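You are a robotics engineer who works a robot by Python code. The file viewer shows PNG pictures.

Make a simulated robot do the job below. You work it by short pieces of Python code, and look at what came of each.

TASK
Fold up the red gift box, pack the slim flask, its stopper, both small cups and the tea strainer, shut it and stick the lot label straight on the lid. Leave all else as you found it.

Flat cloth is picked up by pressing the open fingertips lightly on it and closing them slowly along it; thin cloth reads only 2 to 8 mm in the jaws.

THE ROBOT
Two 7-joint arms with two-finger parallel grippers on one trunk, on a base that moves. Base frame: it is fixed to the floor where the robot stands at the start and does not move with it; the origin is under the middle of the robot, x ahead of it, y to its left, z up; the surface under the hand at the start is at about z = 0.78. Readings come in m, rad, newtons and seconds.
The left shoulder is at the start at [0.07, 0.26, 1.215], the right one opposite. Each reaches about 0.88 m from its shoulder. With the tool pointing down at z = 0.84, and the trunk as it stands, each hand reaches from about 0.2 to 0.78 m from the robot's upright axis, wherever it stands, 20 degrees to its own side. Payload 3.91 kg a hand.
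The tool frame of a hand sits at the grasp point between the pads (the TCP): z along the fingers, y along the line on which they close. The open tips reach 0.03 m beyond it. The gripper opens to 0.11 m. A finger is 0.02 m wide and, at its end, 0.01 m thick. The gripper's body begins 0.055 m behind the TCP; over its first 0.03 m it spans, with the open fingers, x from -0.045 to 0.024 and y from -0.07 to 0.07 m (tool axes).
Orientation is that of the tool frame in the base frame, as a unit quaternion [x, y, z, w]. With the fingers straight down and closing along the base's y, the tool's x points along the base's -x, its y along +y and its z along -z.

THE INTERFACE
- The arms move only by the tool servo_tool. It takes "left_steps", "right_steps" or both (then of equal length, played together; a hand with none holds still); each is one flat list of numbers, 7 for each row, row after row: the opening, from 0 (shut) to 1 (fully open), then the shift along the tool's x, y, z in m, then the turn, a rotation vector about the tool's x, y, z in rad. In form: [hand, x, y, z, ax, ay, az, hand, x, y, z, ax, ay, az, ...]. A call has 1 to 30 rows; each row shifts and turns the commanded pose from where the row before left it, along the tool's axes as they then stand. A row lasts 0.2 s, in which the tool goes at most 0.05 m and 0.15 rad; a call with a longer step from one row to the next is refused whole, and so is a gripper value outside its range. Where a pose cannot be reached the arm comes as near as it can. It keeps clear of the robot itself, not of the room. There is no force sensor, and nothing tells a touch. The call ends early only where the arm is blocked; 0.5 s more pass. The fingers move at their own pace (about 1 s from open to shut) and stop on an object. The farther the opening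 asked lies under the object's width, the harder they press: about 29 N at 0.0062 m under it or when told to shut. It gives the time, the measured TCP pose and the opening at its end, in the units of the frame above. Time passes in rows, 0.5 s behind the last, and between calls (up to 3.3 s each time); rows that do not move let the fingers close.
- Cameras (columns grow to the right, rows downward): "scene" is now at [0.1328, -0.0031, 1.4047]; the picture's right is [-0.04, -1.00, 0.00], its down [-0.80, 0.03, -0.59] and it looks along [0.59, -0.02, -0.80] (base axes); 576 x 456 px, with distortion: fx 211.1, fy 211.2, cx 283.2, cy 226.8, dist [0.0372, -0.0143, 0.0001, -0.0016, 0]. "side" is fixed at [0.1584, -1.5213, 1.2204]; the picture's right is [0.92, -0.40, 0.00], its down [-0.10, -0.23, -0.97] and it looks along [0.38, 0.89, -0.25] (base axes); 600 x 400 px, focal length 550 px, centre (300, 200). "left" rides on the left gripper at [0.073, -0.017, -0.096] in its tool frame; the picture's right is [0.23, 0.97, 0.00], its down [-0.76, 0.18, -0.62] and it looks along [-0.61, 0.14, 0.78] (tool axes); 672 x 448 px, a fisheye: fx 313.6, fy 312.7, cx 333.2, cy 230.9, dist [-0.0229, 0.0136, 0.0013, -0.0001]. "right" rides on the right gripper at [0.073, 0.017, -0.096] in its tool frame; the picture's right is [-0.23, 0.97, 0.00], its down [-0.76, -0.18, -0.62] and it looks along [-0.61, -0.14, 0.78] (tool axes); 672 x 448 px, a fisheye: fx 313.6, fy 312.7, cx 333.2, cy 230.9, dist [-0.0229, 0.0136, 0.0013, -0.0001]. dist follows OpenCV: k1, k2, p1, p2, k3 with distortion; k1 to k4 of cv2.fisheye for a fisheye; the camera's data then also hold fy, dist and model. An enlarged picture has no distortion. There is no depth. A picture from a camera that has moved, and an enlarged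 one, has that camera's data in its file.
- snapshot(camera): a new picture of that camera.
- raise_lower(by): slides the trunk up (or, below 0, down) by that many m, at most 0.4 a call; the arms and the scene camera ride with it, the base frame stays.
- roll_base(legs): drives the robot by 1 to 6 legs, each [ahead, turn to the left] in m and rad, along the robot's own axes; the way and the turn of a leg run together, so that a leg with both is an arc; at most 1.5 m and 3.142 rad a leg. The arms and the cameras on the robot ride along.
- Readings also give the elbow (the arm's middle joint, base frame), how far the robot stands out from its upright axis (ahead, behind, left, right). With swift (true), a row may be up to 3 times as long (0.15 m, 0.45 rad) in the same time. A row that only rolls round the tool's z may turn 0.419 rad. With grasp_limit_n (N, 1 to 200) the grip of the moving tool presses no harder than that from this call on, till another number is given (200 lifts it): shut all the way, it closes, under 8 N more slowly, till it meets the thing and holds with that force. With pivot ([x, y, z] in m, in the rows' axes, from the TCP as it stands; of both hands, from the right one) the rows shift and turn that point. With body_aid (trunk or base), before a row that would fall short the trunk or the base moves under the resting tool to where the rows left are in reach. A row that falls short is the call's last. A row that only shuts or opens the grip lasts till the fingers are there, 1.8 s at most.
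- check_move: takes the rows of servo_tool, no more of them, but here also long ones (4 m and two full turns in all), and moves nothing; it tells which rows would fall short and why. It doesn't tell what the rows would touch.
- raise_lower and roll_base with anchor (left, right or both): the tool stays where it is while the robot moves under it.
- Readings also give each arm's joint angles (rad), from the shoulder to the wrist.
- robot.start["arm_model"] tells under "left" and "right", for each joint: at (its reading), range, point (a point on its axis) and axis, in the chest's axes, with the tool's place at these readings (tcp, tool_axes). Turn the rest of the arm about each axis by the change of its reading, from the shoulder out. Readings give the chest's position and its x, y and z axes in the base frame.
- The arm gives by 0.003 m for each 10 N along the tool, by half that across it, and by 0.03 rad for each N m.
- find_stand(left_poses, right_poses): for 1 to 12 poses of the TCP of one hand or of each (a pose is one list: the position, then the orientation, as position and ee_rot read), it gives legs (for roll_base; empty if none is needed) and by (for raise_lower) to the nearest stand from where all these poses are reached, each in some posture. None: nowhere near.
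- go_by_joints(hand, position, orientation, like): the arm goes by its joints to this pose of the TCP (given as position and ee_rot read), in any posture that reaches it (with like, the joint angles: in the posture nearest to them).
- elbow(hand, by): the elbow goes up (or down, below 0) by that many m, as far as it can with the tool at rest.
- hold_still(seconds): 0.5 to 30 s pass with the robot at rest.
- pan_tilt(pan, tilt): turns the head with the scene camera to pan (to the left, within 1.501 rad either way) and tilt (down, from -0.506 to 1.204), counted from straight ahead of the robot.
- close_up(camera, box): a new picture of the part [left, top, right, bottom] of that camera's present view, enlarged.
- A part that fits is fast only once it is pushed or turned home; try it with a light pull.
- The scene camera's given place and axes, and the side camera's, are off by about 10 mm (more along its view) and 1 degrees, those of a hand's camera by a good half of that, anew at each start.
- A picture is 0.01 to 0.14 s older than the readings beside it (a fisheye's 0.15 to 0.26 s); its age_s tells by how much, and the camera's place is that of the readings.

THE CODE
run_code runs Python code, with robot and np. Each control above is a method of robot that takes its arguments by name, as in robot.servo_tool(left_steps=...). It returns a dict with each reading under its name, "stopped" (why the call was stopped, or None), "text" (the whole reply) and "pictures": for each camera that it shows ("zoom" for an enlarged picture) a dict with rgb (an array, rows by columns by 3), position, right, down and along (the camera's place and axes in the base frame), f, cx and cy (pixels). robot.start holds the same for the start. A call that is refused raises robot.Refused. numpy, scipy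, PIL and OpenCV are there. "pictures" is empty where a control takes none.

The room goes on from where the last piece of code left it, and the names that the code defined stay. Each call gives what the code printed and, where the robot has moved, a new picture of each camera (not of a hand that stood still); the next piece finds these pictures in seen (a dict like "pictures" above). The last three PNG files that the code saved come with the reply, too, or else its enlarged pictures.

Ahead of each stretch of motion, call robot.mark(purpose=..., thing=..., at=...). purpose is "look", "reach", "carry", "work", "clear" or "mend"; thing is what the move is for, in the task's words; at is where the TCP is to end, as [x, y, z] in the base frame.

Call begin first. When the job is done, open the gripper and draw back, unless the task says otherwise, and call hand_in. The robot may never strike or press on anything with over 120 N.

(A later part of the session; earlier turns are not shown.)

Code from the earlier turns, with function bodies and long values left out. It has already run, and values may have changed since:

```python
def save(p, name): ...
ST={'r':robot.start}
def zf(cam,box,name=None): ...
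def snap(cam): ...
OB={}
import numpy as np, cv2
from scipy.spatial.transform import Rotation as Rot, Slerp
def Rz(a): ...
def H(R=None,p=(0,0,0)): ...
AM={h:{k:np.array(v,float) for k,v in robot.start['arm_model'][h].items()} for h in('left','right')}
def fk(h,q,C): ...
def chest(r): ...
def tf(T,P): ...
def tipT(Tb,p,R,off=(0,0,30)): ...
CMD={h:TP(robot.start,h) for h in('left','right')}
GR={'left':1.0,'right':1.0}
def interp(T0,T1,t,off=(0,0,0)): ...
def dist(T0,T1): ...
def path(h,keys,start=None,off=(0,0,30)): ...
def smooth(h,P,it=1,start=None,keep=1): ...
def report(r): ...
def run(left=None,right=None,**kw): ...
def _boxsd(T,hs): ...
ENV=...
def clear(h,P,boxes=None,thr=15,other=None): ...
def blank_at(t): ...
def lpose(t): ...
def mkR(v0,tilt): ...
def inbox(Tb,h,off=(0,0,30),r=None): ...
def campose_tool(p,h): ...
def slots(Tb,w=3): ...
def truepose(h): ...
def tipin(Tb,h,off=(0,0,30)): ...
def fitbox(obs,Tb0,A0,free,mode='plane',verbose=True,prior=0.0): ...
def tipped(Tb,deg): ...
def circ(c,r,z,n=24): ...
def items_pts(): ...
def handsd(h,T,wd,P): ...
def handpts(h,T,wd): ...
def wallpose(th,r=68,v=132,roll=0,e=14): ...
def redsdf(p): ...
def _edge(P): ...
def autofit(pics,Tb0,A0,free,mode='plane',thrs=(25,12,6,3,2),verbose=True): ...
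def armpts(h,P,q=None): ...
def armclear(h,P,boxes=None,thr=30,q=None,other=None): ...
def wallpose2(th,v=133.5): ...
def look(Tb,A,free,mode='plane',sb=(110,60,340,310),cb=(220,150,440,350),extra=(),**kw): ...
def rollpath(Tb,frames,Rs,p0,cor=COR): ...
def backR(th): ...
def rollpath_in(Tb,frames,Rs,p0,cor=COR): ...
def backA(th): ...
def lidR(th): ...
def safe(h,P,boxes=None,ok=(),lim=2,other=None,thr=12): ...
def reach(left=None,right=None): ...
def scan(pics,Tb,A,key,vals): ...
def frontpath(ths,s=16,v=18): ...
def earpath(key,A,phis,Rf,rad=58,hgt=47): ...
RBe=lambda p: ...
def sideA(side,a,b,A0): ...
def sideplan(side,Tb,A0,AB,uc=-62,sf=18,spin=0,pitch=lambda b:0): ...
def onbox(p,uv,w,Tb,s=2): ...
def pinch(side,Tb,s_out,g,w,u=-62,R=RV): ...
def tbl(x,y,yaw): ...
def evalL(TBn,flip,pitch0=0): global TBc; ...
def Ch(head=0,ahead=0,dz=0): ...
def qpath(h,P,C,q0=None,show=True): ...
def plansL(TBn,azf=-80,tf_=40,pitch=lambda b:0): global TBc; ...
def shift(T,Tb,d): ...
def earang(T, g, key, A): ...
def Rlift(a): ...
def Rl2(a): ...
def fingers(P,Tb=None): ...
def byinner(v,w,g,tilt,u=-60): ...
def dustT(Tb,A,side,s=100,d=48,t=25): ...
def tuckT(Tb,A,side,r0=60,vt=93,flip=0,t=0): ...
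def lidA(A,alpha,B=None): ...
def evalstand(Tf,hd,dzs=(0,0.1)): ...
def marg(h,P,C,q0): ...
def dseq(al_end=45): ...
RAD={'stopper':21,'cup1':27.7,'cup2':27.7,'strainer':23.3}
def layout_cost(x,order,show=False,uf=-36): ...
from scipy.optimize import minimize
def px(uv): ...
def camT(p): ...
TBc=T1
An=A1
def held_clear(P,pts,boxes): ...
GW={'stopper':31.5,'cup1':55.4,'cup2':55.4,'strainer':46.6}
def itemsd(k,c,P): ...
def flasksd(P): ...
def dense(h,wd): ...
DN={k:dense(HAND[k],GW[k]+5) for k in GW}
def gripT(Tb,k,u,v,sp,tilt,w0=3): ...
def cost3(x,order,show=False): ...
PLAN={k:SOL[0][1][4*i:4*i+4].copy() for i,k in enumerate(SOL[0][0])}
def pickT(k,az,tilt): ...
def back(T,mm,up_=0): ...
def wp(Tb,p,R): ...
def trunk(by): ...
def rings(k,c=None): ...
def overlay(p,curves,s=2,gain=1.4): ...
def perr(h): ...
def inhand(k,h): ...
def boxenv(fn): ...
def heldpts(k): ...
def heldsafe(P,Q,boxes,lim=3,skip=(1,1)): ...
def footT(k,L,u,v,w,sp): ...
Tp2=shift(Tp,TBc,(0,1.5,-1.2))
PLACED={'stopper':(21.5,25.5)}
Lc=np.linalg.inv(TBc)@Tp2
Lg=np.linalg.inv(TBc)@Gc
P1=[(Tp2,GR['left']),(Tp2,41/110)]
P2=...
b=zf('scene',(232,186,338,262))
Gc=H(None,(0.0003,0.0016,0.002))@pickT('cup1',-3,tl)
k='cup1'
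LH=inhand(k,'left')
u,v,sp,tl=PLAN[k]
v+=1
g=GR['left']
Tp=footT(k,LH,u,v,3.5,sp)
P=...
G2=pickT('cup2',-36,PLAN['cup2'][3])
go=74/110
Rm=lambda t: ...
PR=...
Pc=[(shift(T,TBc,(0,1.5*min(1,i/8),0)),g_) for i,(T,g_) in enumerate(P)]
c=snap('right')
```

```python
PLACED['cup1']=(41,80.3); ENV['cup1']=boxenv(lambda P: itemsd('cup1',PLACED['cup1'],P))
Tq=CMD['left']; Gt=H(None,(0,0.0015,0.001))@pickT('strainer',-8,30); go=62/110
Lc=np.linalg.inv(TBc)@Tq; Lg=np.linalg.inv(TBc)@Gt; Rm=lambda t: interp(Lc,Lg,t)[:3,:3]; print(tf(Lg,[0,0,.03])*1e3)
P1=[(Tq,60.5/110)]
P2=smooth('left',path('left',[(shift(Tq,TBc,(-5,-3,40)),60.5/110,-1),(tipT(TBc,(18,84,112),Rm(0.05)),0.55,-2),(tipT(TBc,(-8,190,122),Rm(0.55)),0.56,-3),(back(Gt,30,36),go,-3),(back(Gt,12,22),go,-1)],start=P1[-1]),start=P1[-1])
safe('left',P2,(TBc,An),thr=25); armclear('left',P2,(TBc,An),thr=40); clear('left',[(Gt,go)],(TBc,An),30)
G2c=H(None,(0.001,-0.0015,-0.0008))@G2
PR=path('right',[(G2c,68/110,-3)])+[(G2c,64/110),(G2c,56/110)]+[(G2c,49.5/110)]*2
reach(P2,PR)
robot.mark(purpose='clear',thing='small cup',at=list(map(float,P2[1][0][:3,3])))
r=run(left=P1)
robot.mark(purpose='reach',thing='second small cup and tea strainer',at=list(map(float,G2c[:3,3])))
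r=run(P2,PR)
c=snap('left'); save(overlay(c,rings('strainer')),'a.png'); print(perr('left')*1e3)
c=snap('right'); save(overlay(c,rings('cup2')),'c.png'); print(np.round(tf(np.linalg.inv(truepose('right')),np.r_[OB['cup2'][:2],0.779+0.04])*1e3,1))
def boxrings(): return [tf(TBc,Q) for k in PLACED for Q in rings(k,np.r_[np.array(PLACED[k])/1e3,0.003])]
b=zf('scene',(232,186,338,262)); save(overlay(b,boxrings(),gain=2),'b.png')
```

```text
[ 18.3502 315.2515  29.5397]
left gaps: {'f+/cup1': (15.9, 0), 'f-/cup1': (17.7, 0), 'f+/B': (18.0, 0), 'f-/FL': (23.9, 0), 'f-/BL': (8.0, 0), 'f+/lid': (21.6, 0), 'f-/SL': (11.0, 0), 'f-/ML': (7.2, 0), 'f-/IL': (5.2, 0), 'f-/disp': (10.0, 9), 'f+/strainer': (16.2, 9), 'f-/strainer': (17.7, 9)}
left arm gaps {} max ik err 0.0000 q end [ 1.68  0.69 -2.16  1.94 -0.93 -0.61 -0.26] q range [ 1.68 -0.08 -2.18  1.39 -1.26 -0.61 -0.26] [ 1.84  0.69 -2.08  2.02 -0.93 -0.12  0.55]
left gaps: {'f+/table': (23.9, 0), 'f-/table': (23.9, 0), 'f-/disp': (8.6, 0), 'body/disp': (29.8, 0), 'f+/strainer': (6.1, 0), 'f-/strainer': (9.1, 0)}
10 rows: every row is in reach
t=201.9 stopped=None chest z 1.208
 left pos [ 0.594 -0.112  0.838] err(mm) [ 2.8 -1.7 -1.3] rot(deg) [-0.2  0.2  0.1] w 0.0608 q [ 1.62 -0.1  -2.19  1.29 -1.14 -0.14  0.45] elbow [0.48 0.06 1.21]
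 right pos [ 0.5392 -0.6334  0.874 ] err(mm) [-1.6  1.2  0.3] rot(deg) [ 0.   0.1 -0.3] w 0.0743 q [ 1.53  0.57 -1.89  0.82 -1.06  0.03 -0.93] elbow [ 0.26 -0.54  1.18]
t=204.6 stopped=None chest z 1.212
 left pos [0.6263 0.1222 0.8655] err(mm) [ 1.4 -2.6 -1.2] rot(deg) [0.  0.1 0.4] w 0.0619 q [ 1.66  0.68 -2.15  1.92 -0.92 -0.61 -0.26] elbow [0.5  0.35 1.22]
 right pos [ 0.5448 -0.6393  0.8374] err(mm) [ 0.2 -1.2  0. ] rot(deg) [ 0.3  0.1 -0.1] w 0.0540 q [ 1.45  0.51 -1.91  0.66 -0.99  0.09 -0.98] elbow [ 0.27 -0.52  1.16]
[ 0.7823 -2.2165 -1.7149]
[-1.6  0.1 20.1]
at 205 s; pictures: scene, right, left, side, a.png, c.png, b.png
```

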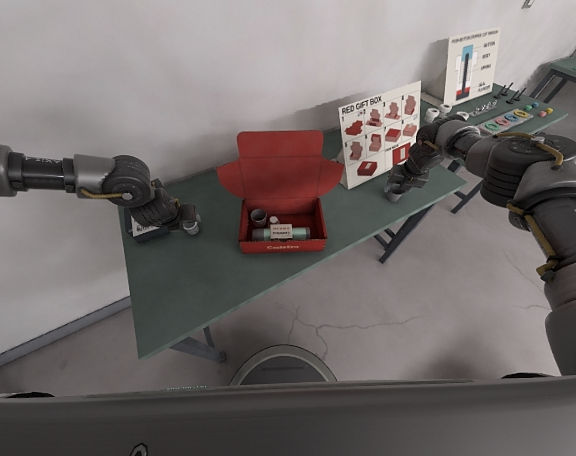

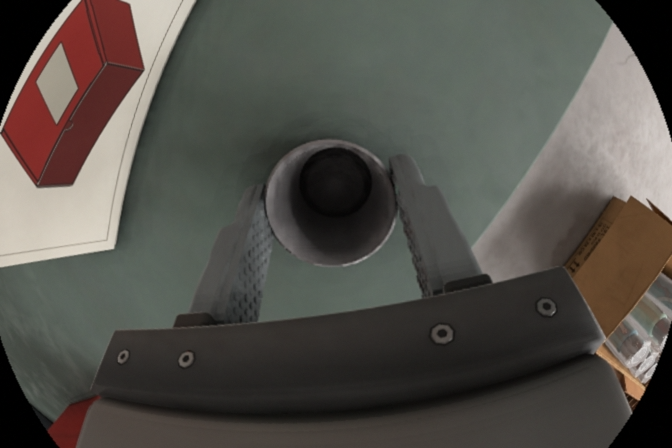

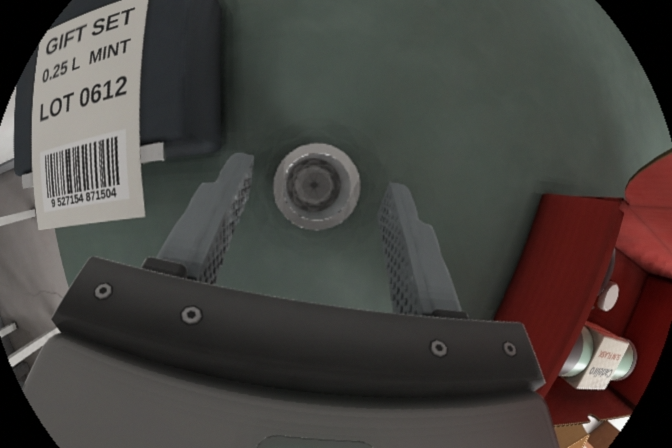

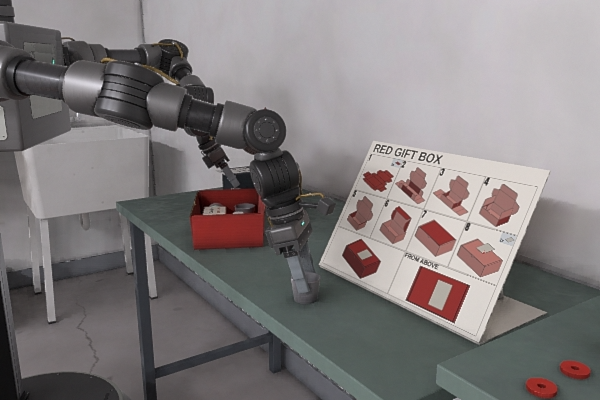

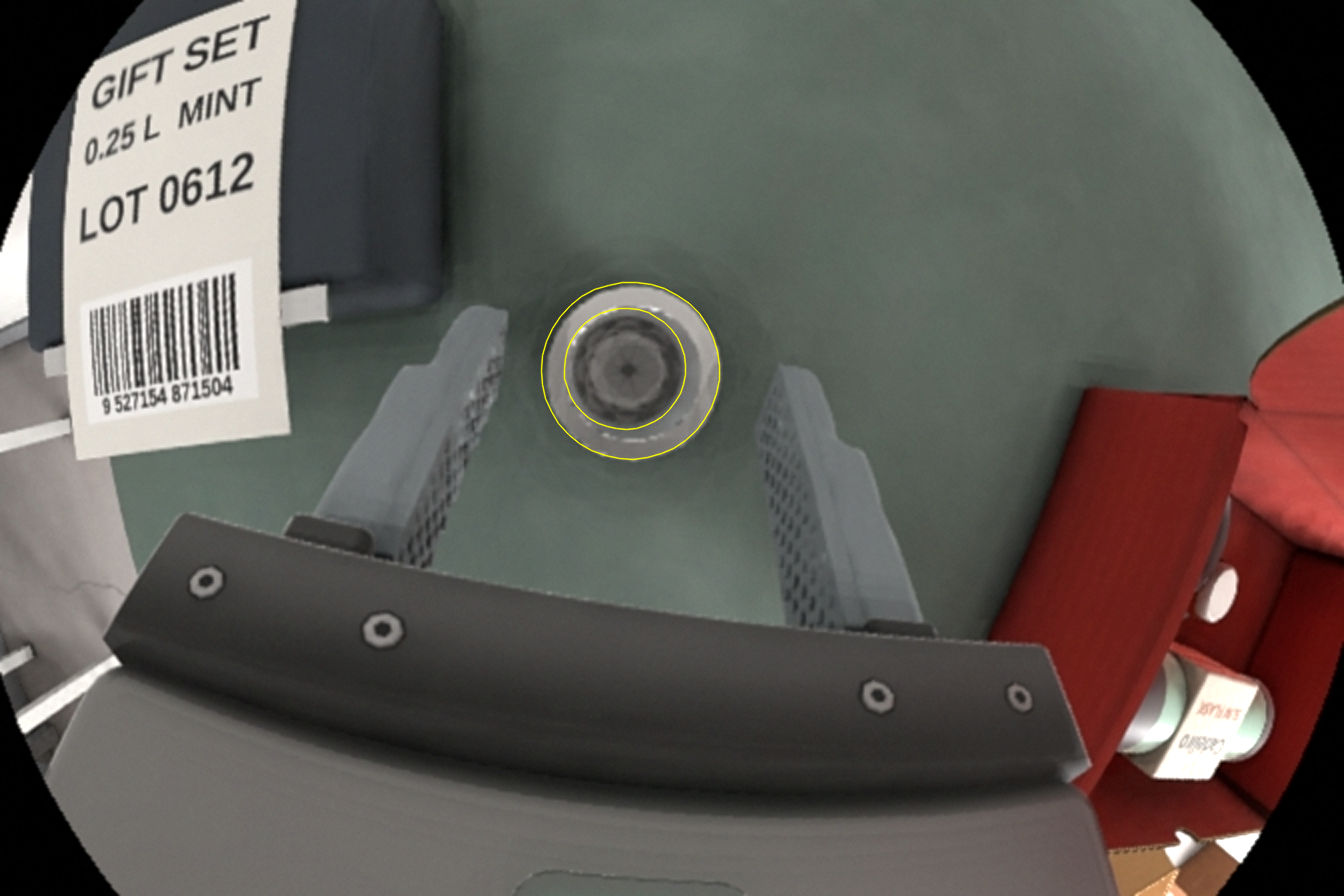

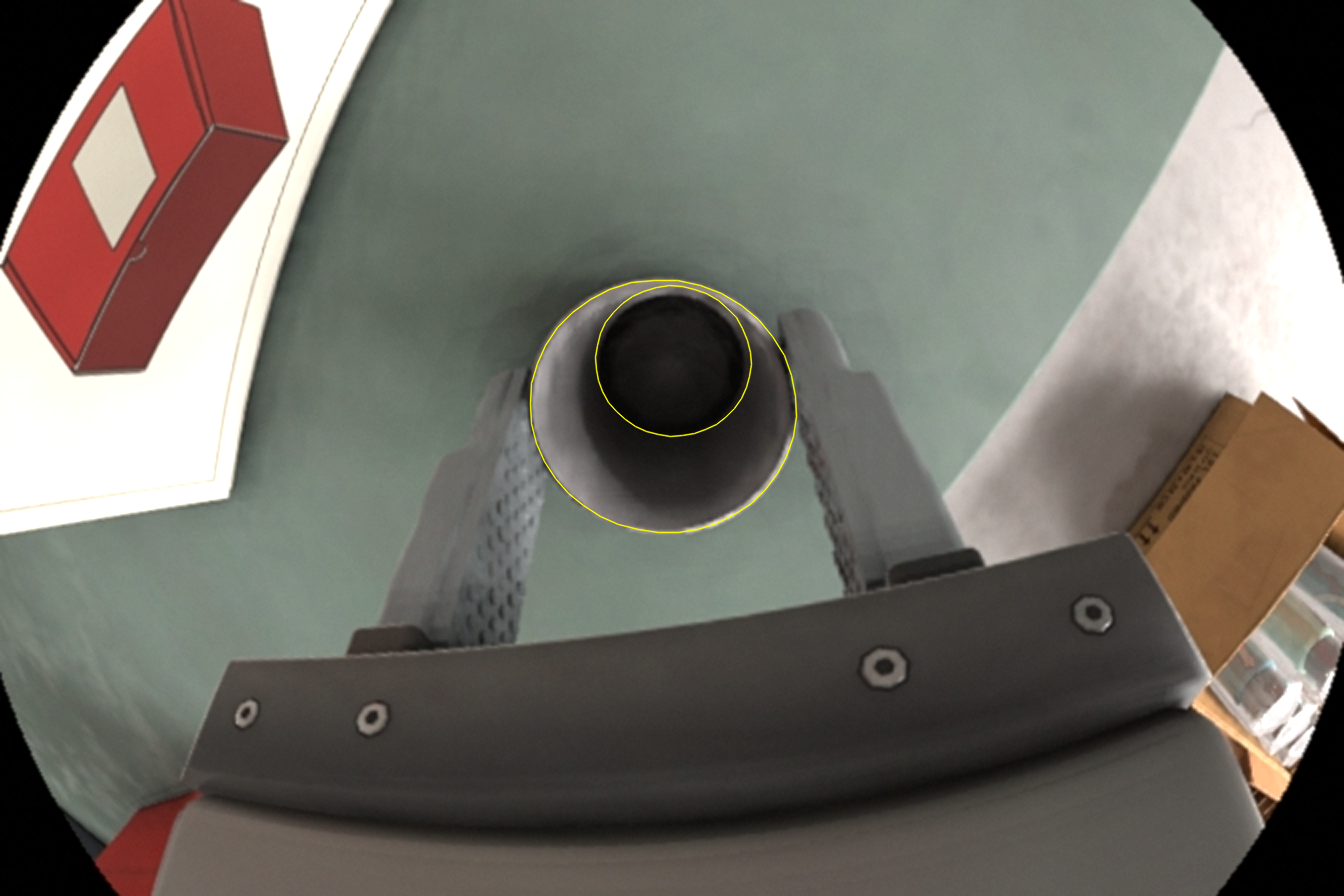

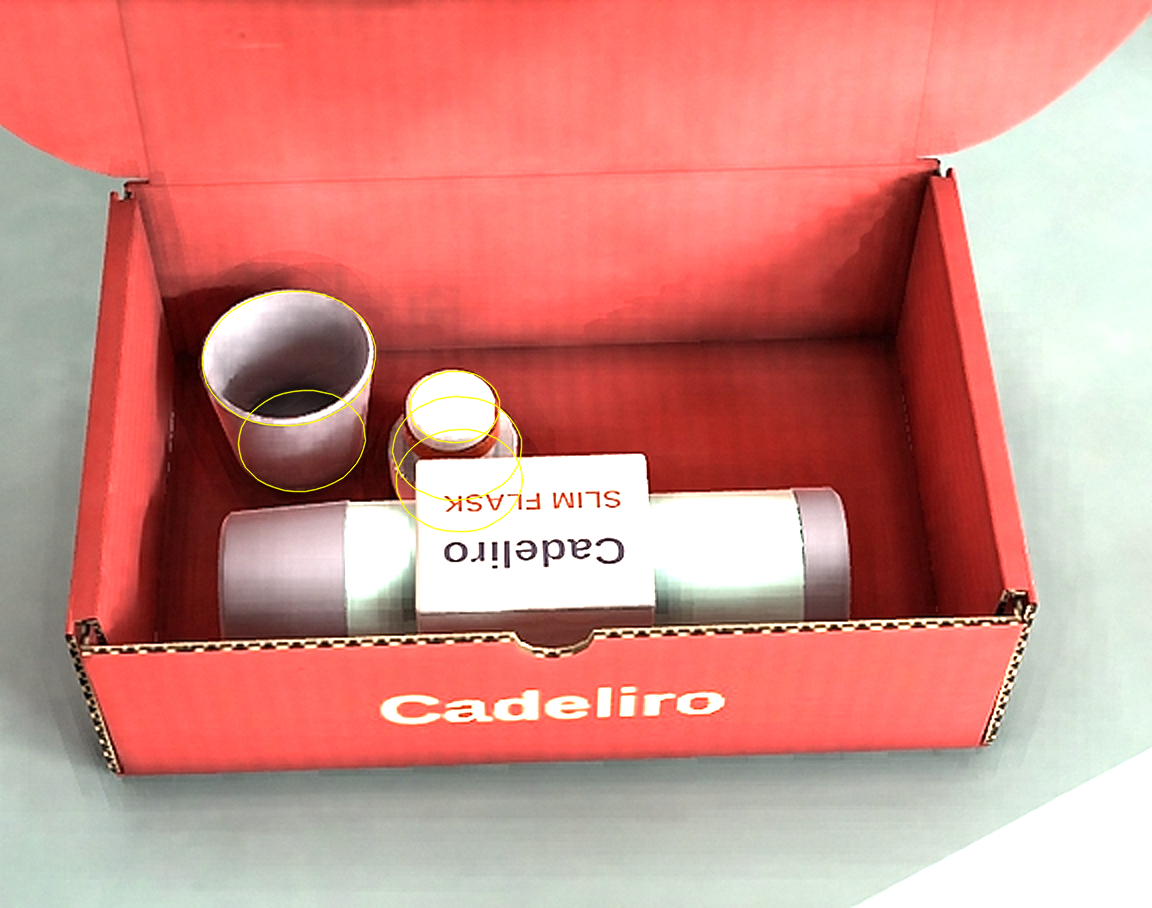

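```python
LABPIC=[snap('left'),zf('left',(10,0,190,250))]
k='cup2'; LR=inhand(k,'right'); ENV.pop(k); u,v,sp,tl=PLAN[k]; g=GR['right']; print(np.round(tf(np.linalg.inv(TBc),np.r_[OB[k][:2],0.779])*1e3),PLAN[k])
Tp=footT(k,LR,u,v,3.3,sp)
P=smooth('right',path('right',[(back(CMD['right'],6,16),g,-1),(footT(k,LR,105,-400,70,-21),g,-2),(footT(k,LR,25,-280,112,-27),g,-3),(footT(k,LR,-5,-170,120,-33),g,-3),(footT(k,LR,15,-84,108,sp+1),g,-2),(footT(k,LR,u,v,60,sp),g,-2),(footT(k,LR,u,v,14,sp),g,-2),(Tp,g,-2)]),keep=3)
heldsafe(P,tf(LR,heldpts(k)),(TBc,An),skip=(1,2)); safe('right',[(T,(GW[k]+5)/110) for T,_ in P],(TBc,An),thr=25); armclear('right',P,(TBc,An),thr=40)
Gt=H(None,(-0.0005,0.0017,0.001))@pickT('strainer',-8,30)
PL_=path('left',[(Gt,57/110,-3)])+[(Gt,54/110),(Gt,48/110),(Gt,42/110)]
reach(PL_,P)
robot.mark(purpose='carry',thing='second small cup',at=list(map(float,Tp[:3,3])))
r=run(PL_,P); print('foot',np.round((np.linalg.inv(TBc)@truepose('right')@LR)[:3,3]*1e3,1),(u,v))
c=snap('left'); save(overlay(c,rings('strainer')),'a.png'); LABPIC.append(c); print(np.round(tf(np.linalg.inv(truepose('left')),np.r_[OB['strainer'][:2],0.779+0.037])*1e3,1))
```

```text
[ 149. -442.    0.] [ 24.5569 -80.1397 -38.      16.6576]
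held gaps {'MR': (17.7, 14), 'IR': (17.8, 17), 'flask': (9.1, 16), 'BR': (20.7, 16), 'SR': (23.7, 14), 'table': (13.8, 15), 'floor': (11.0, 15)}
right gaps: {'f+/BR': (8.1, 16), 'f+/SR': (11.1, 14), 'f+/MR': (7.1, 14), 'f+/IR': (5.1, 15), 'f-/B': (22.1, 17), 'f+/FR': (13.8, 17), 'f+/flask': (13.7, 17), 'cam/lid': (23.0, 17), 'cam/DR': (23.0, 17)}
right arm gaps {} max ik err 0.0000 q end [ 1.58  0.   -2.05  1.33 -1.23 -0.14  0.45] q range [ 1.49  0.   -2.05  0.8  -1.43 -0.23 -0.94] [ 1.76  0.68 -1.75  1.76 -1.04  0.02  0.51]
18 rows: every row is in reach
t=208.7 stopped=None chest z 1.211
 left pos [0.6314 0.1226 0.8299] err(mm) [ 1.  -1.6 -4.4] rot(deg) [-0.1  0.  -0.1] w 0.0454 q [ 1.59  0.68 -2.16  1.85 -0.83 -0.64 -0.35] elbow [0.5  0.34 1.2 ]
 right pos [ 0.5332 -0.2538  0.8423] err(mm) [0.  0.7 0.5] rot(deg) [ 0.3 -0.2  0.3] w 0.0540 q [ 1.61 -0.01 -2.12  1.35 -1.17 -0.1   0.48] elbow [ 0.36 -0.35  1.21]
foot [ 25.  -78.4   4. ] (np.float64(24.556899585345995), np.float64(-80.1397399635246))
[ 2.5 -0.1 18.6]
at 209 s; pictures: scene, right, left, side, a.png
```

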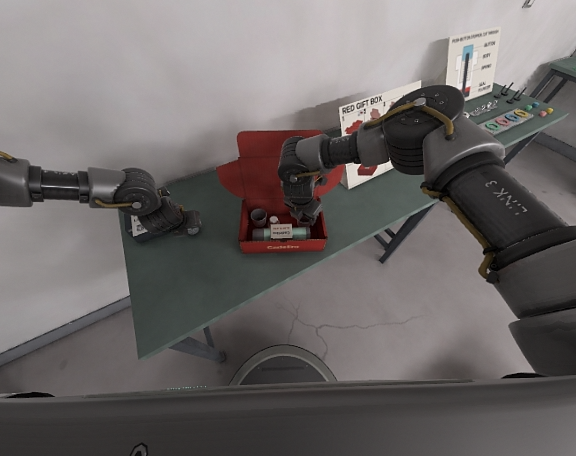

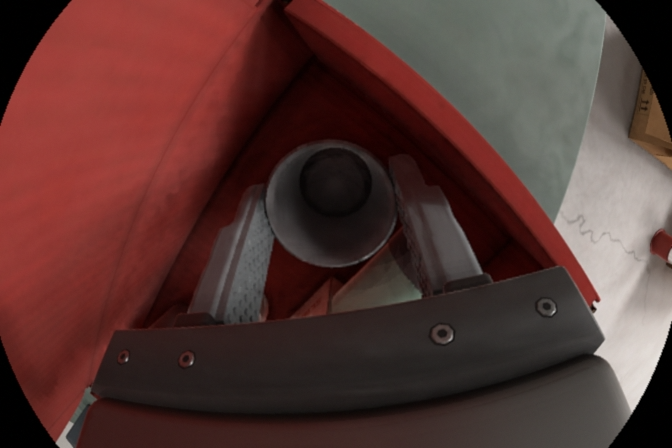

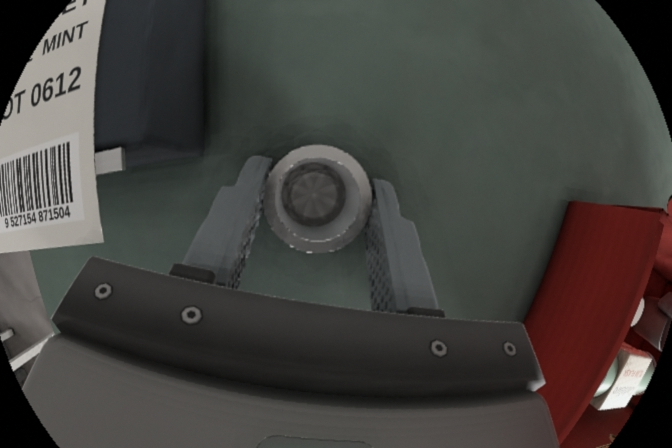

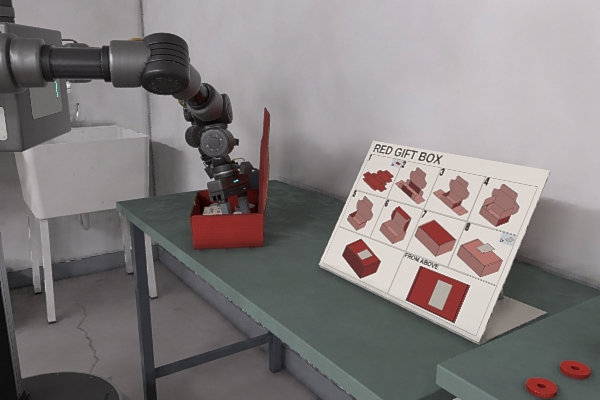

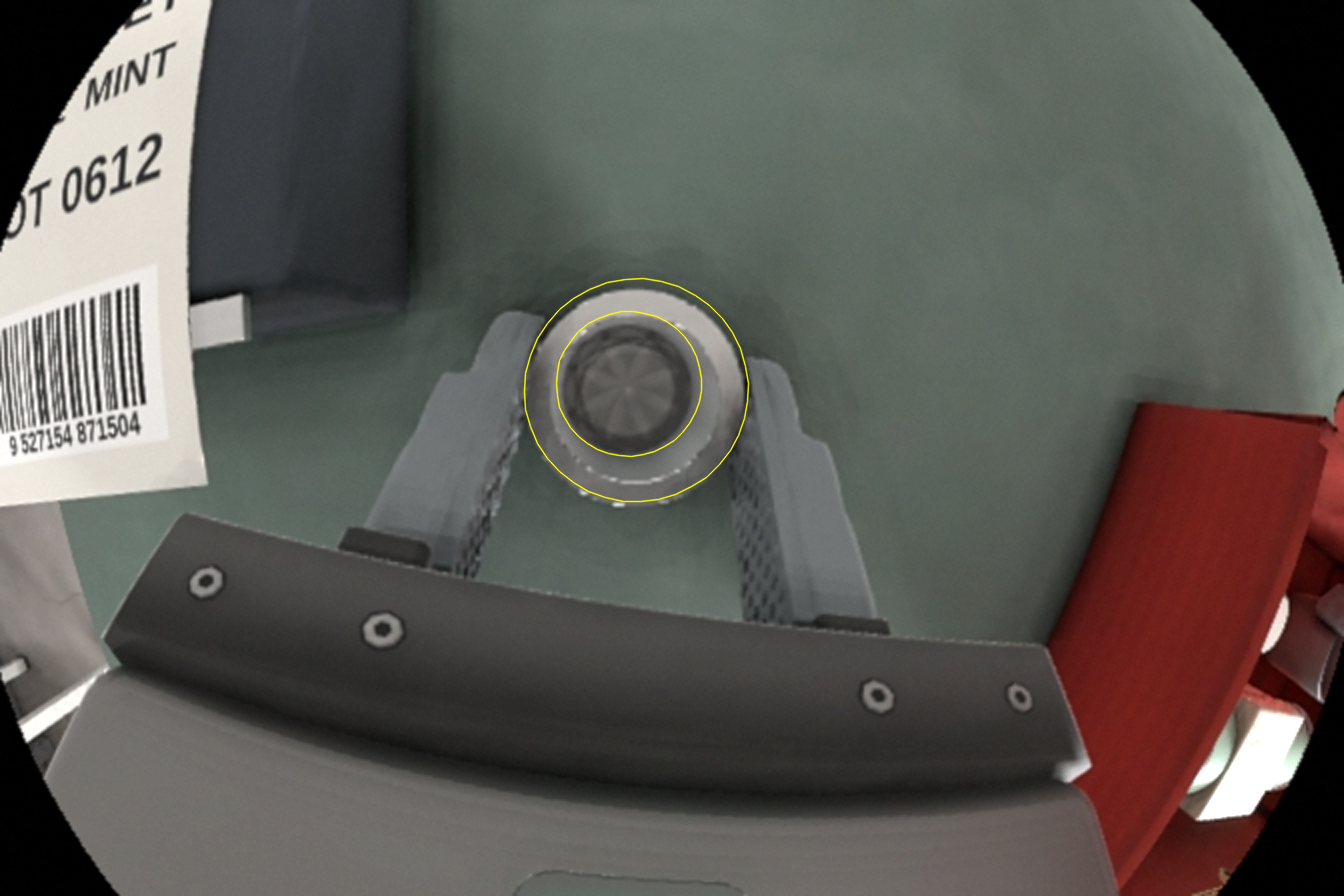

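```python
OB['strainer'][0]-=0.0012
Tq=shift(CMD['right'],TBc,(0,-1.6,-0.9)); PLACED['cup2']=(25,-80); ENV['cup2']=boxenv(lambda P: itemsd('cup2',PLACED['cup2'],P))
def waitT(side):
    sv=1 if side=='L' else -1; T=np.linalg.inv(TBc)@dustT(TBc,An,side,s=103,d=52,t=20)
    return tipT(TBc,(-5,sv*235,128),Rz(sv*18)@T[:3,:3])
WR=waitT('R'); Lc=np.linalg.inv(TBc)@Tq; Lg=np.linalg.inv(TBc)@WR; Rm=lambda t: interp(Lc,Lg,t)[:3,:3]; print(np.degrees(dist(Lc,Lg)[1]))
P1=[(Tq,GR['right']),(Tq,60/110)]
PR=smooth('right',path('right',[(shift(Tq,TBc,(-4,3,40)),60/110,-1),(tipT(TBc,(8,-84,112),Rm(0.05)),0.54,-2),(tipT(TBc,(-20,-175,135),Rm(0.5)),0.42,-5),(WR,0.3,-5)],start=P1[-1]),start=P1[-1])
safe('right',PR,(TBc,An),thr=25); APR=armclear('right',PR,(TBc,An),thr=40)
k='strainer'; LH=inhand(k,'left'); ENVs=ENV.pop(k,None); g=GR['left']
def gap_str(u,v,sp):
    T=footT(k,LH,u,v,3,sp); L=np.linalg.inv(TBc)@T; F=tf(L,DN[k][0]/1e3)*1e3; Al=np.vstack([F,tf(L,DN[k][1]/1e3)*1e3])
    c={'w':80.5-u-23.3,'lid':(79.8+Al[:,2]*0.078-Al[:,0]).min()-2,'fl':flasksd(Al).min()}
    for k2,q in PLACED.items(): c[k2]=np.linalg.norm(np.array(q)-(u,v))-(21.5 if k2=='stopper' else 23.3)-RAD[k2]; c['H'+k2]=itemsd(k2,q,F).min()
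    return c
s=minimize(lambda x:np.log(np.exp(-np.array(list(gap_str(*x).values()))).sum()),[49,-15,-18],method='Nelder-Mead'); u,v,sp=s.x; print(s.x,{a_:round(float(b_),1) for a_,b_ in gap_str(*s.x).items()})
Tp=footT(k,LH,u,v,3.5,sp)
P=smooth('left',path('left',[(back(CMD['left'],6,14),g,-1),(footT(k,LH,10,285,80,6),g,-4),(footT(k,LH,-5,190,118,0),g,-4),(footT(k,LH,5,80,118,sp*0.6),g,-4),(footT(k,LH,u-12,v+8,85,sp),g,-3),(footT(k,LH,u-1,v,50,sp),g,-2),(footT(k,LH,u,v,14,sp),g,-2),(Tp,g,-2)]),keep=3)
heldsafe(P,tf(LH,heldpts(k)),(TBc,An),skip=(1,2)); safe('left',[(T,(GW[k]+5)/110) for T,_ in P],(TBc,An),thr=25,other=PR); armclear('left',P,(TBc,An),thr=60,other=APR); reach(P,PR)
```

```text
110.35362397261372
right gaps: {'f+/flask': (23.5, 0), 'f+/cup2': (18.6, 0), 'f-/cup2': (17.5, 0), 'f+/FR': (15.4, 0), 'f+/BR': (8.9, 0), 'f+/SR': (11.4, 0), 'f+/MR': (7.4, 0), 'f+/IR': (5.4, 0)}
right arm gaps {} max ik err 0.0000 q end [ 1.77  0.73 -2.02  1.68 -0.92  0.28 -1.81] q range [ 1.68  0.01 -2.08  1.43 -1.24 -0.18 -1.81] [ 1.83  0.73 -2.01  1.96 -0.91  0.28  0.52]
[ 48.2281 -14.7391 -21.036 ] {'w': 9.0, 'lid': 6.8, 'fl': 19.2, 'stopper': 7.0, 'Hstopper': 6.9, 'cup1': 44.3, 'Hcup1': 23.7, 'cup2': 18.3, 'Hcup2': 6.6}
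held gaps {'B': (12.3, 21), 'lid': (17.9, 18), 'stopper': (8.7, 21), 'cup2': (18.6, 20), 'table': (13.8, 19), 'floor': (11.0, 19)}
left gaps: {'f-/disp': (15.4, 0), 'f-/B': (8.5, 21), 'f-/lid': (14.7, 17), 'cam/lid': (8.5, 21), 'cam/T': (14.4, 17), 'f+/cup2': (6.0, 21), 'f-/stopper': (7.0, 21), 'f+/flask': (18.5, 21), 'f-/cup1': (23.7, 21), 'f+/table': (23.6, 21), 'f-/table': (23.8, 21), 'body/flask': (22.2, 21), 'f+/floor': (20.8, 21), 'f-/floor': (21.0, 21)}
left arm gaps {} max ik err 0.0000 q end [ 1.45  0.04 -1.9   1.41 -0.91 -0.5  -0.66] q range [ 1.45  0.04 -2.12  1.41 -1.22 -0.63 -0.66] [ 1.76  0.7  -1.9   2.05 -0.91 -0.43 -0.02]
22 rows: every row is in reach
at 209 s; pictures: scene, side
```

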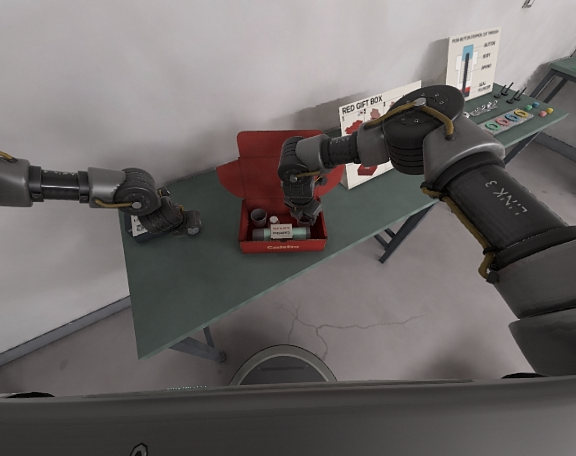

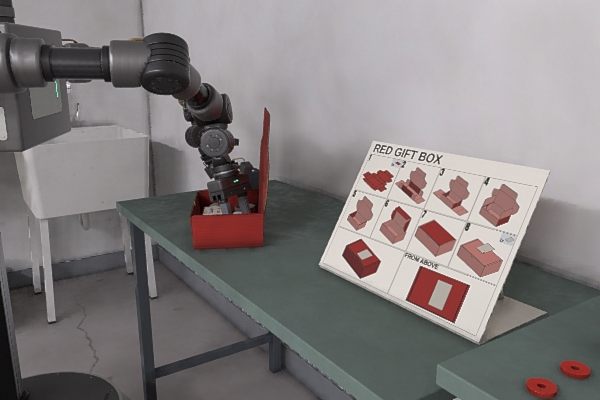

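```python
Pc=[(shift(T,TBc,np.array((-1.3,1.5,0))*min(1,i/8)),g_) for i,(T,g_) in enumerate(P)]
robot.mark(purpose='clear',thing='second small cup',at=list(map(float,PR[1][0][:3,3])))
r=run(right=P1)
robot.mark(purpose='carry',thing='tea strainer',at=list(map(float,Tp[:3,3])))
r=run(Pc[:-4],PR); print('foot',np.round((np.linalg.inv(TBc)@truepose('left')@LH)[:3,3]*1e3,1),(u,v))
c=snap('left'); save(overlay(c,boxrings()+[tf(TBc,np.array([[80,-125,3],[80,125,3]])/1e3*1.0)],gain=2),'a.png')
```

```text
t=209.6 stopped=None chest z 1.211
 left pos [0.6314 0.1227 0.8298] err(mm) [ 1.  -1.5 -4.5] rot(deg) [-0.1  0.  -0.1] w 0.0454 q [ 1.59  0.68 -2.16  1.85 -0.83 -0.64 -0.35] elbow [0.51 0.34 1.2 ]
 right pos [ 0.5336 -0.2556  0.8407] err(mm) [ 0.9  0.5 -0.2] rot(deg) [ 0.3 -0.2  0.3] w 0.0605 q [ 1.61 -0.   -2.12  1.36 -1.17 -0.1   0.48] elbow [ 0.36 -0.35  1.21]
t=214.0 stopped=None chest z 1.210
 left pos [ 0.5665 -0.1935  0.877 ] err(mm) [-0.1 -0.9 -3.5] rot(deg) [-0.1  0.1 -0.1] w 0.0454 q [ 1.61  0.02 -2.02  1.5  -0.89 -0.4  -0.49] elbow [0.5  0.1  1.21]
 right pos [ 0.4597 -0.4073  0.9351] err(mm) [ 1.9 -0.4  0.2] rot(deg) [0.3 0.  0.3] w 0.0332 q [ 1.84  0.69 -2.16  1.69 -0.8   0.32 -1.77] elbow [ 0.22 -0.57  1.28]
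foot [ 45.8 -13.4  46.3] (np.float64(48.228129492485195), np.float64(-14.739061711739785))
at 214 s; pictures: scene, right, left, side, a.png
```

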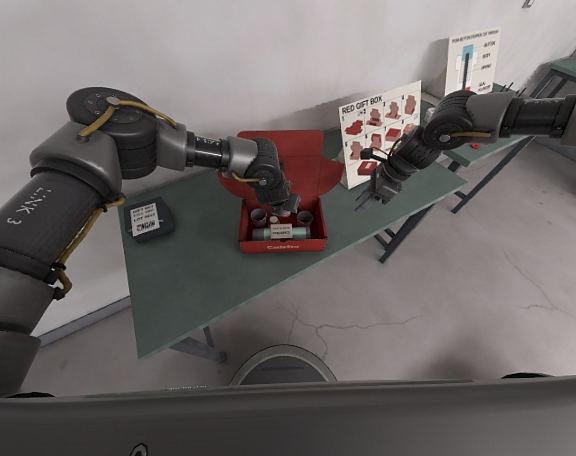

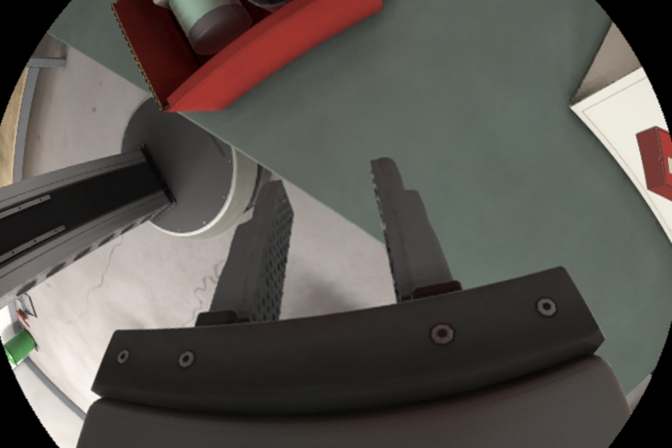

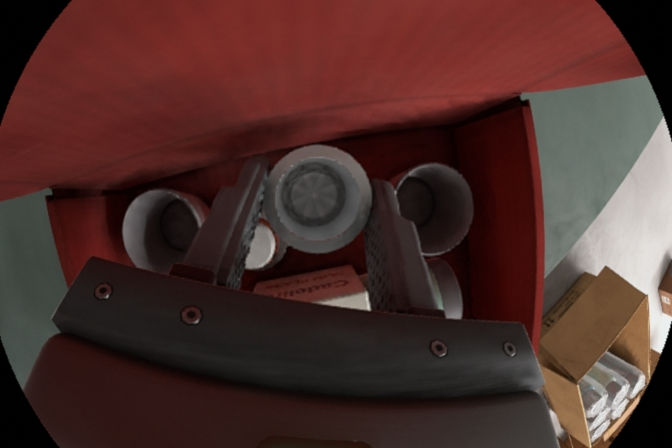

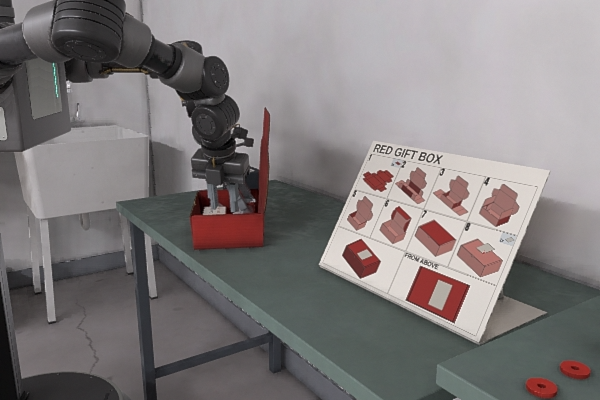

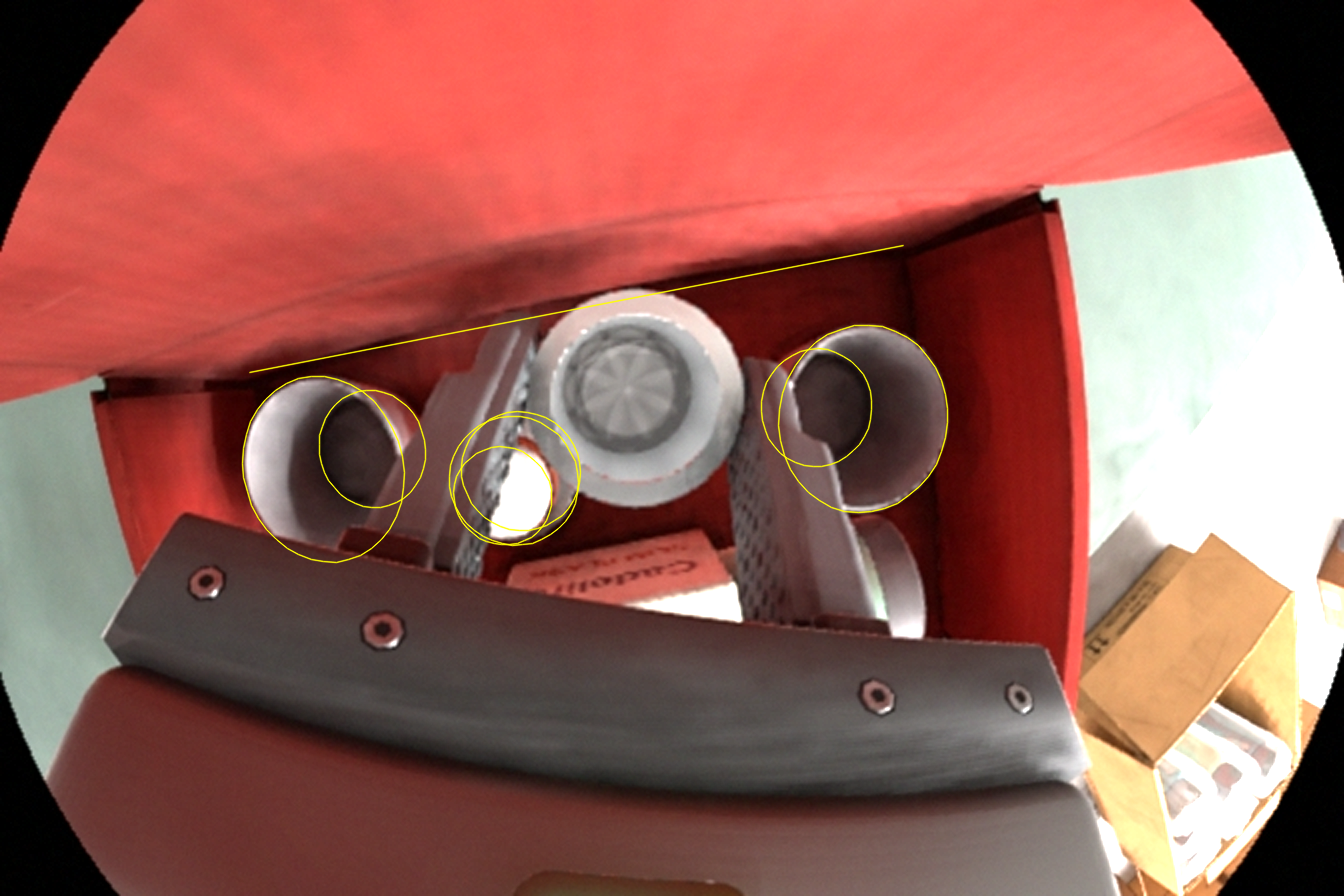

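```python
Pe=[(shift(T,TBc,(-0.5,1,2.6)),g_) for T,g_ in P[-4:]]
r=run(left=Pe); f=(np.linalg.inv(TBc)@truepose('left')@LH)[:3,3]*1e3; print('foot',np.round(f,1))
Tq=shift(CMD['left'],TBc,(0,0,-min(2,max(0,f[2]-3.5))))
PLACED['strainer']=tuple(f[:2]); ENV['strainer']=boxenv(lambda P: itemsd('strainer',PLACED['strainer'],P))
WL=waitT('L'); Lc=np.linalg.inv(TBc)@Tq; Lg=np.linalg.inv(TBc)@WL; Rm=lambda t: interp(Lc,Lg,t)[:3,:3]; print(np.degrees(dist(Lc,Lg)[1]))
P1=[(Tq,GR['left']),(Tq,51.5/110)] if f[2]>3.8 else [(Tq,51.5/110)]
P2=smooth('left',path('left',[(shift(Tq,TBc,(-6,1,38)),51.5/110,-1),(tipT(TBc,(20,0,108),Rm(0.03)),0.46,-2),(tipT(TBc,(-15,120,135),Rm(0.5)),0.38,-4),(WL,0.3,-4)],start=P1[-1]),start=P1[-1])
safe('left',P2,(TBc,An),thr=25); armclear('left',P2,(TBc,An),thr=40); reach(P1+P2)
robot.mark(purpose='clear',thing='tea strainer',at=list(map(float,P2[1][0][:3,3])))
r=run(left=P1)
robot.mark(purpose='reach',thing='red gift box: side flaps of the lid',at=list(map(float,dustT(TBc,An,'L',103,52,20)[:3,3])))
r=run(left=P2)
b=zf('scene',(232,186,338,262)); save(overlay(b,boxrings(),gain=2),'b.png')
```

```text
t=215.3 stopped=None chest z 1.204
 left pos [ 0.5684 -0.1961  0.8348] err(mm) [-0.7 -1.2 -1.9] rot(deg) [-0.1  0.1 -0.1] w 0.0454 q [ 1.56 -0.   -2.08  1.43 -0.81 -0.41 -0.54] elbow [0.5  0.09 1.18]
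 right pos [ 0.4597 -0.4069  0.9349] err(mm) [ 1.9  0.  -0. ] rot(deg) [0.3 0.  0.3] w 0.0332 q [ 1.86  0.7  -2.16  1.7  -0.81  0.33 -1.76] elbow [ 0.21 -0.57  1.27]
foot [ 48.5 -13.7   3.1]
52.16840374879965
left gaps: {'f-/stopper': (20.1, 0), 'f+/cup2': (15.3, 0), 'f+/strainer': (16.8, 0), 'f-/strainer': (16.5, 0), 'f-/B': (19.5, 0), 'f-/lid': (23.8, 0), 'cam/lid': (19.3, 0), 'cam/T': (21.6, 0)}
left arm gaps {} max ik err 0.0000 q end [ 1.76  0.7  -1.98  1.69 -0.94  0.27 -1.77] q range [ 1.61  0.03 -2.02  1.53 -0.98 -0.42 -1.77] [ 1.76  0.7  -1.93  1.93 -0.89  0.27 -0.44]
12 rows: every row is in reach
t=215.9 stopped=None chest z 1.205
 left pos [ 0.5684 -0.1963  0.8343] err(mm) [-0.7 -1.4 -2.4] rot(deg) [-0.1  0.1 -0.1] w 0.0514 q [ 1.56 -0.   -2.08  1.43 -0.81 -0.41 -0.54] elbow [0.5  0.09 1.18]
 right pos [ 0.4589 -0.4058  0.9349] err(mm) [ 1.1  1.1 -0. ] rot(deg) [0.3 0.  0.3] w 0.0332 q [ 1.86  0.7  -2.16  1.7  -0.81  0.33 -1.76] elbow [ 0.21 -0.57  1.27]
t=218.8 stopped=None chest z 1.212
 left pos [0.6031 0.0598 0.9292] err(mm) [ 1.2 -2.5 -5.7] rot(deg) [-0.3 -0.1 -0.1] w 0.0326 q [ 1.84  0.65 -2.18  1.7  -0.76  0.3  -1.72] elbow [0.5  0.34 1.28]
 right pos [ 0.4586 -0.4059  0.935 ] err(mm) [0.8 1.  0.1] rot(deg) [0.3 0.  0.3] w 0.0332 q [ 1.84  0.69 -2.16  1.69 -0.8   0.32 -1.77] elbow [ 0.21 -0.57  1.28]
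at 219 s; pictures: scene, left, side, b.png
```

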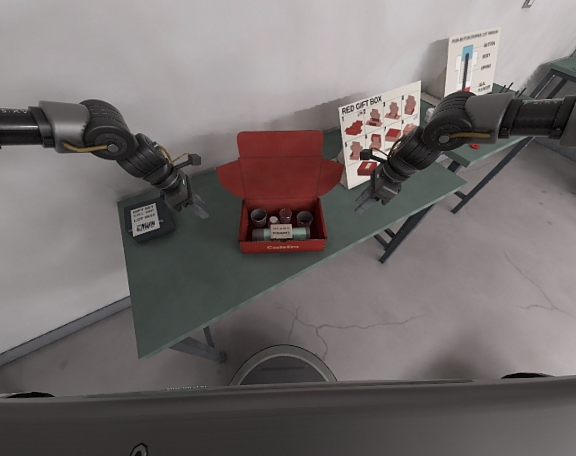

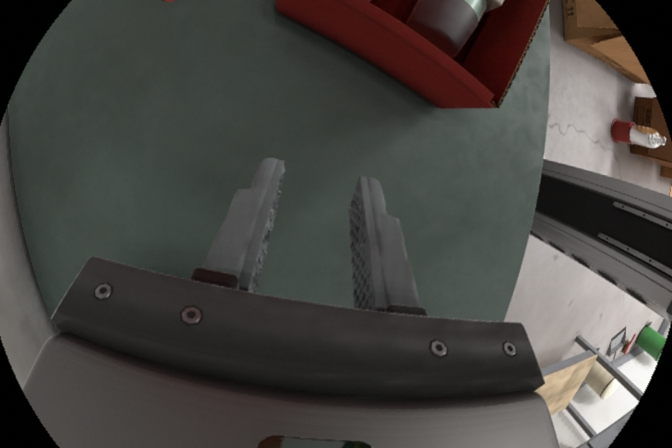

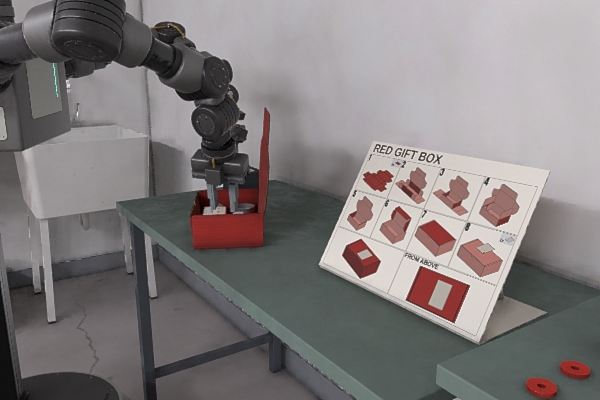

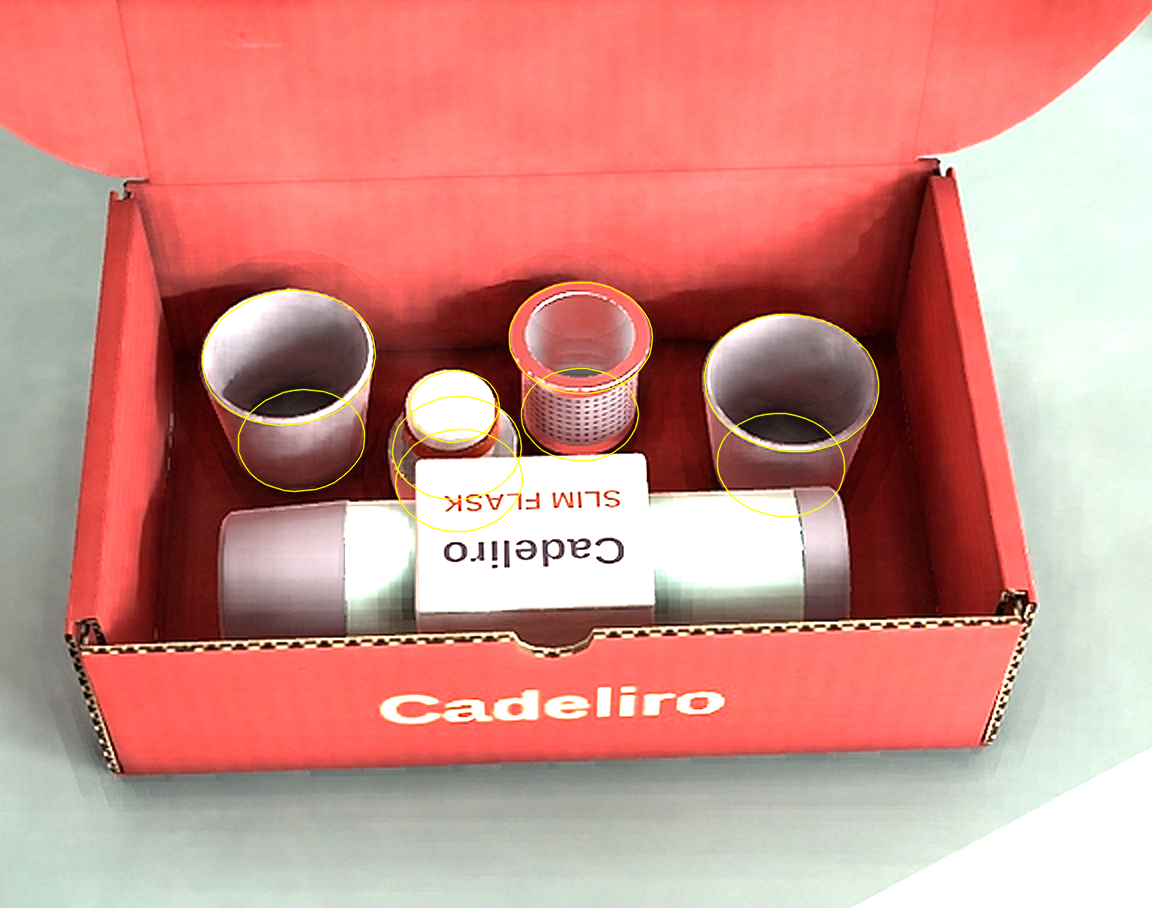

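```python
def ikfix(h,T,q0,C,j,val,it=40):
    q=np.array(q0,float); q[j]=val; lo,hi=AM[h]['range'].T
    for k in range(it):
        F,pts,axs=fk(h,q,C); e=np.r_[T[:3,3]-F[:3,3],0.3*Rot.from_matrix(T[:3,:3]@F[:3,:3].T).as_rotvec()]
        if np.linalg.norm(e)<2e-4: break
        J=np.vstack([np.cross(axs,F[:3,3]-pts).T,0.3*axs.T]); J[:,j]=0; dq=J.T@np.linalg.solve(J@J.T+1e-5*np.eye(6),e); q=q+dq*min(1,0.3/np.abs(dq).max())
    M=np.minimum(q-lo,hi-q); return q,np.linalg.norm(e),M
Q3=np.arange(-2.4,-0.5,0.2)
def corridor(h,P,C,q0):
    print('   q3:   '+' '.join('%7.1f'%x for x in Q3)); q=np.array(q0,float)
    for i,(T,g) in enumerate(P):
        q,e,M=ikfix(h,T,q,C,2,-2.0); s=''; qq=q.copy(); row={}
        for seq in(Q3[2::-1],Q3[3:]):
            qq=q.copy()
            for x in seq: qq,e,M=ikfix(h,T,qq,C,2,x); row[round(x,1)]='%5.2f/%d'%(M.min(),M.argmin()+1) if e<1e-3 else '     - '
        print('   %2d    '%i+' '.join(row[round(x,1)] for x in Q3))
SEQ=[dict(An,DL=p,DR=p) for p in (0,30,60,93)]+[lidA(dict(An,DL=92,DR=92),al,88) for al in (80,68,56,45)]
for cz,t in((1.37,20),(1.32,20),(1.37,12)):
    C=H(None,(0,0,cz-ST['r']['chest position'][2]))@chest(ST['r']); print('chest',cz,'t',t)
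    corridor('left',[(dustT(TBc,A,'L',103,52,t),0) for A in SEQ],C,ST['r']['left_joint angles'])
```

```text
chest 1.37 t 20
   q3:      -2.4    -2.2    -2.0    -1.8    -1.6    -1.4    -1.2    -1.0    -0.8    -0.6
    0     0.17/3  0.37/3  0.43/5  0.23/5      -       -       -       -       -       - 
    1     0.17/3  0.37/3  0.57/3  0.49/5  0.36/5  0.24/5  0.13/5  0.03/5 -0.06/5 -0.14/5
    2     0.17/3  0.37/3  0.57/3  0.45/5  0.32/5  0.20/5  0.09/5 -0.02/5 -0.13/5 -0.24/5
    3     0.17/3  0.37/3  0.39/5  0.25/5  0.12/5  0.01/5 -0.11/5 -0.22/5 -0.33/5 -0.46/5
    4     0.17/3  0.37/3  0.38/5  0.25/5  0.13/5  0.02/5 -0.10/5 -0.22/5 -0.35/5 -0.54/5
    5     0.17/3  0.37/3  0.33/5  0.26/5  0.21/5  0.19/5  0.26/5      -       -  -1.06/5
    6     0.17/3  0.23/5      -       -  -1.12/5 -1.01/5 -0.97/5 -0.99/5 -1.03/5 -1.09/5
    7     0.17/3  0.23/5 -0.39/5 -0.56/5 -0.66/5 -0.76/5 -0.85/5 -0.94/5 -1.04/5 -1.14/5
chest 1.32 t 20
   q3:      -2.4    -2.2    -2.0    -1.8    -1.6    -1.4    -1.2    -1.0    -0.8    -0.6
    0     0.17/3  0.37/3  0.40/5  0.22/5  0.08/5 -0.02/5      -       -       -       - 
    1     0.17/3  0.37/3  0.57/3  0.43/5  0.29/5  0.17/5  0.05/5 -0.06/5 -0.17/5 -0.27/5
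    2     0.17/3  0.37/3  0.54/5  0.39/5  0.25/5  0.12/5 -0.01/5 -0.14/5 -0.27/5 -0.41/5
    3     0.17/3  0.37/3  0.35/5  0.19/5  0.05/5 -0.08/5 -0.22/5 -0.36/5 -0.51/5 -0.69/5
    4     0.17/3  0.37/3  0.31/5  0.16/5  0.01/5 -0.14/5 -0.30/5 -0.48/5 -0.71/5 -1.11/5
    5     0.17/3  0.30/5  0.15/5  0.00/5 -0.14/5 -0.29/5 -0.47/5 -0.75/5      -       - 
    6    -0.02/5 -0.17/5 -0.34/5 -0.55/5      -   0.05/5 -0.35/5 -0.55/5 -0.69/5 -0.81/5
    7         -       -       -   0.06/5 -0.23/5 -0.45/5 -0.62/5 -0.76/5 -0.90/5 -1.03/5
chest 1.37 t 12
   q3:      -2.4    -2.2    -2.0    -1.8    -1.6    -1.4    -1.2    -1.0    -0.8    -0.6
    0     0.17/3  0.37/3  0.29/5      -       -       -       -       -       -       - 
    1     0.17/3  0.37/3  0.47/5  0.33/5  0.20/5  0.10/5  0.00/5 -0.07/5 -0.14/5 -0.20/5
    2     0.17/3  0.37/3  0.46/5  0.32/5  0.19/5  0.07/5 -0.03/5 -0.13/5 -0.23/5 -0.33/5
    3     0.17/3  0.37/3  0.36/5  0.21/5  0.09/5 -0.02/5 -0.13/5 -0.23/5 -0.32/5 -0.42/5
    4     0.17/3  0.37/3  0.40/5  0.26/5  0.13/5  0.00/5 -0.12/5 -0.25/5 -0.40/5 -0.59/5
    5     0.17/3  0.37/3  0.37/5  0.25/5  0.15/5  0.05/5 -0.05/5 -0.14/5 -0.23/5 -0.30/5
    6     0.17/3  0.37/3  0.38/5  0.43/5  0.65/6      -       -       -  -1.12/5 -1.09/5
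    7     0.17/3      -       -  -1.02/5 -0.93/5 -0.92/5 -0.95/5 -1.00/5 -1.06/5 -1.14/5
at 219 s; pictures: none, as the robot has not moved
```

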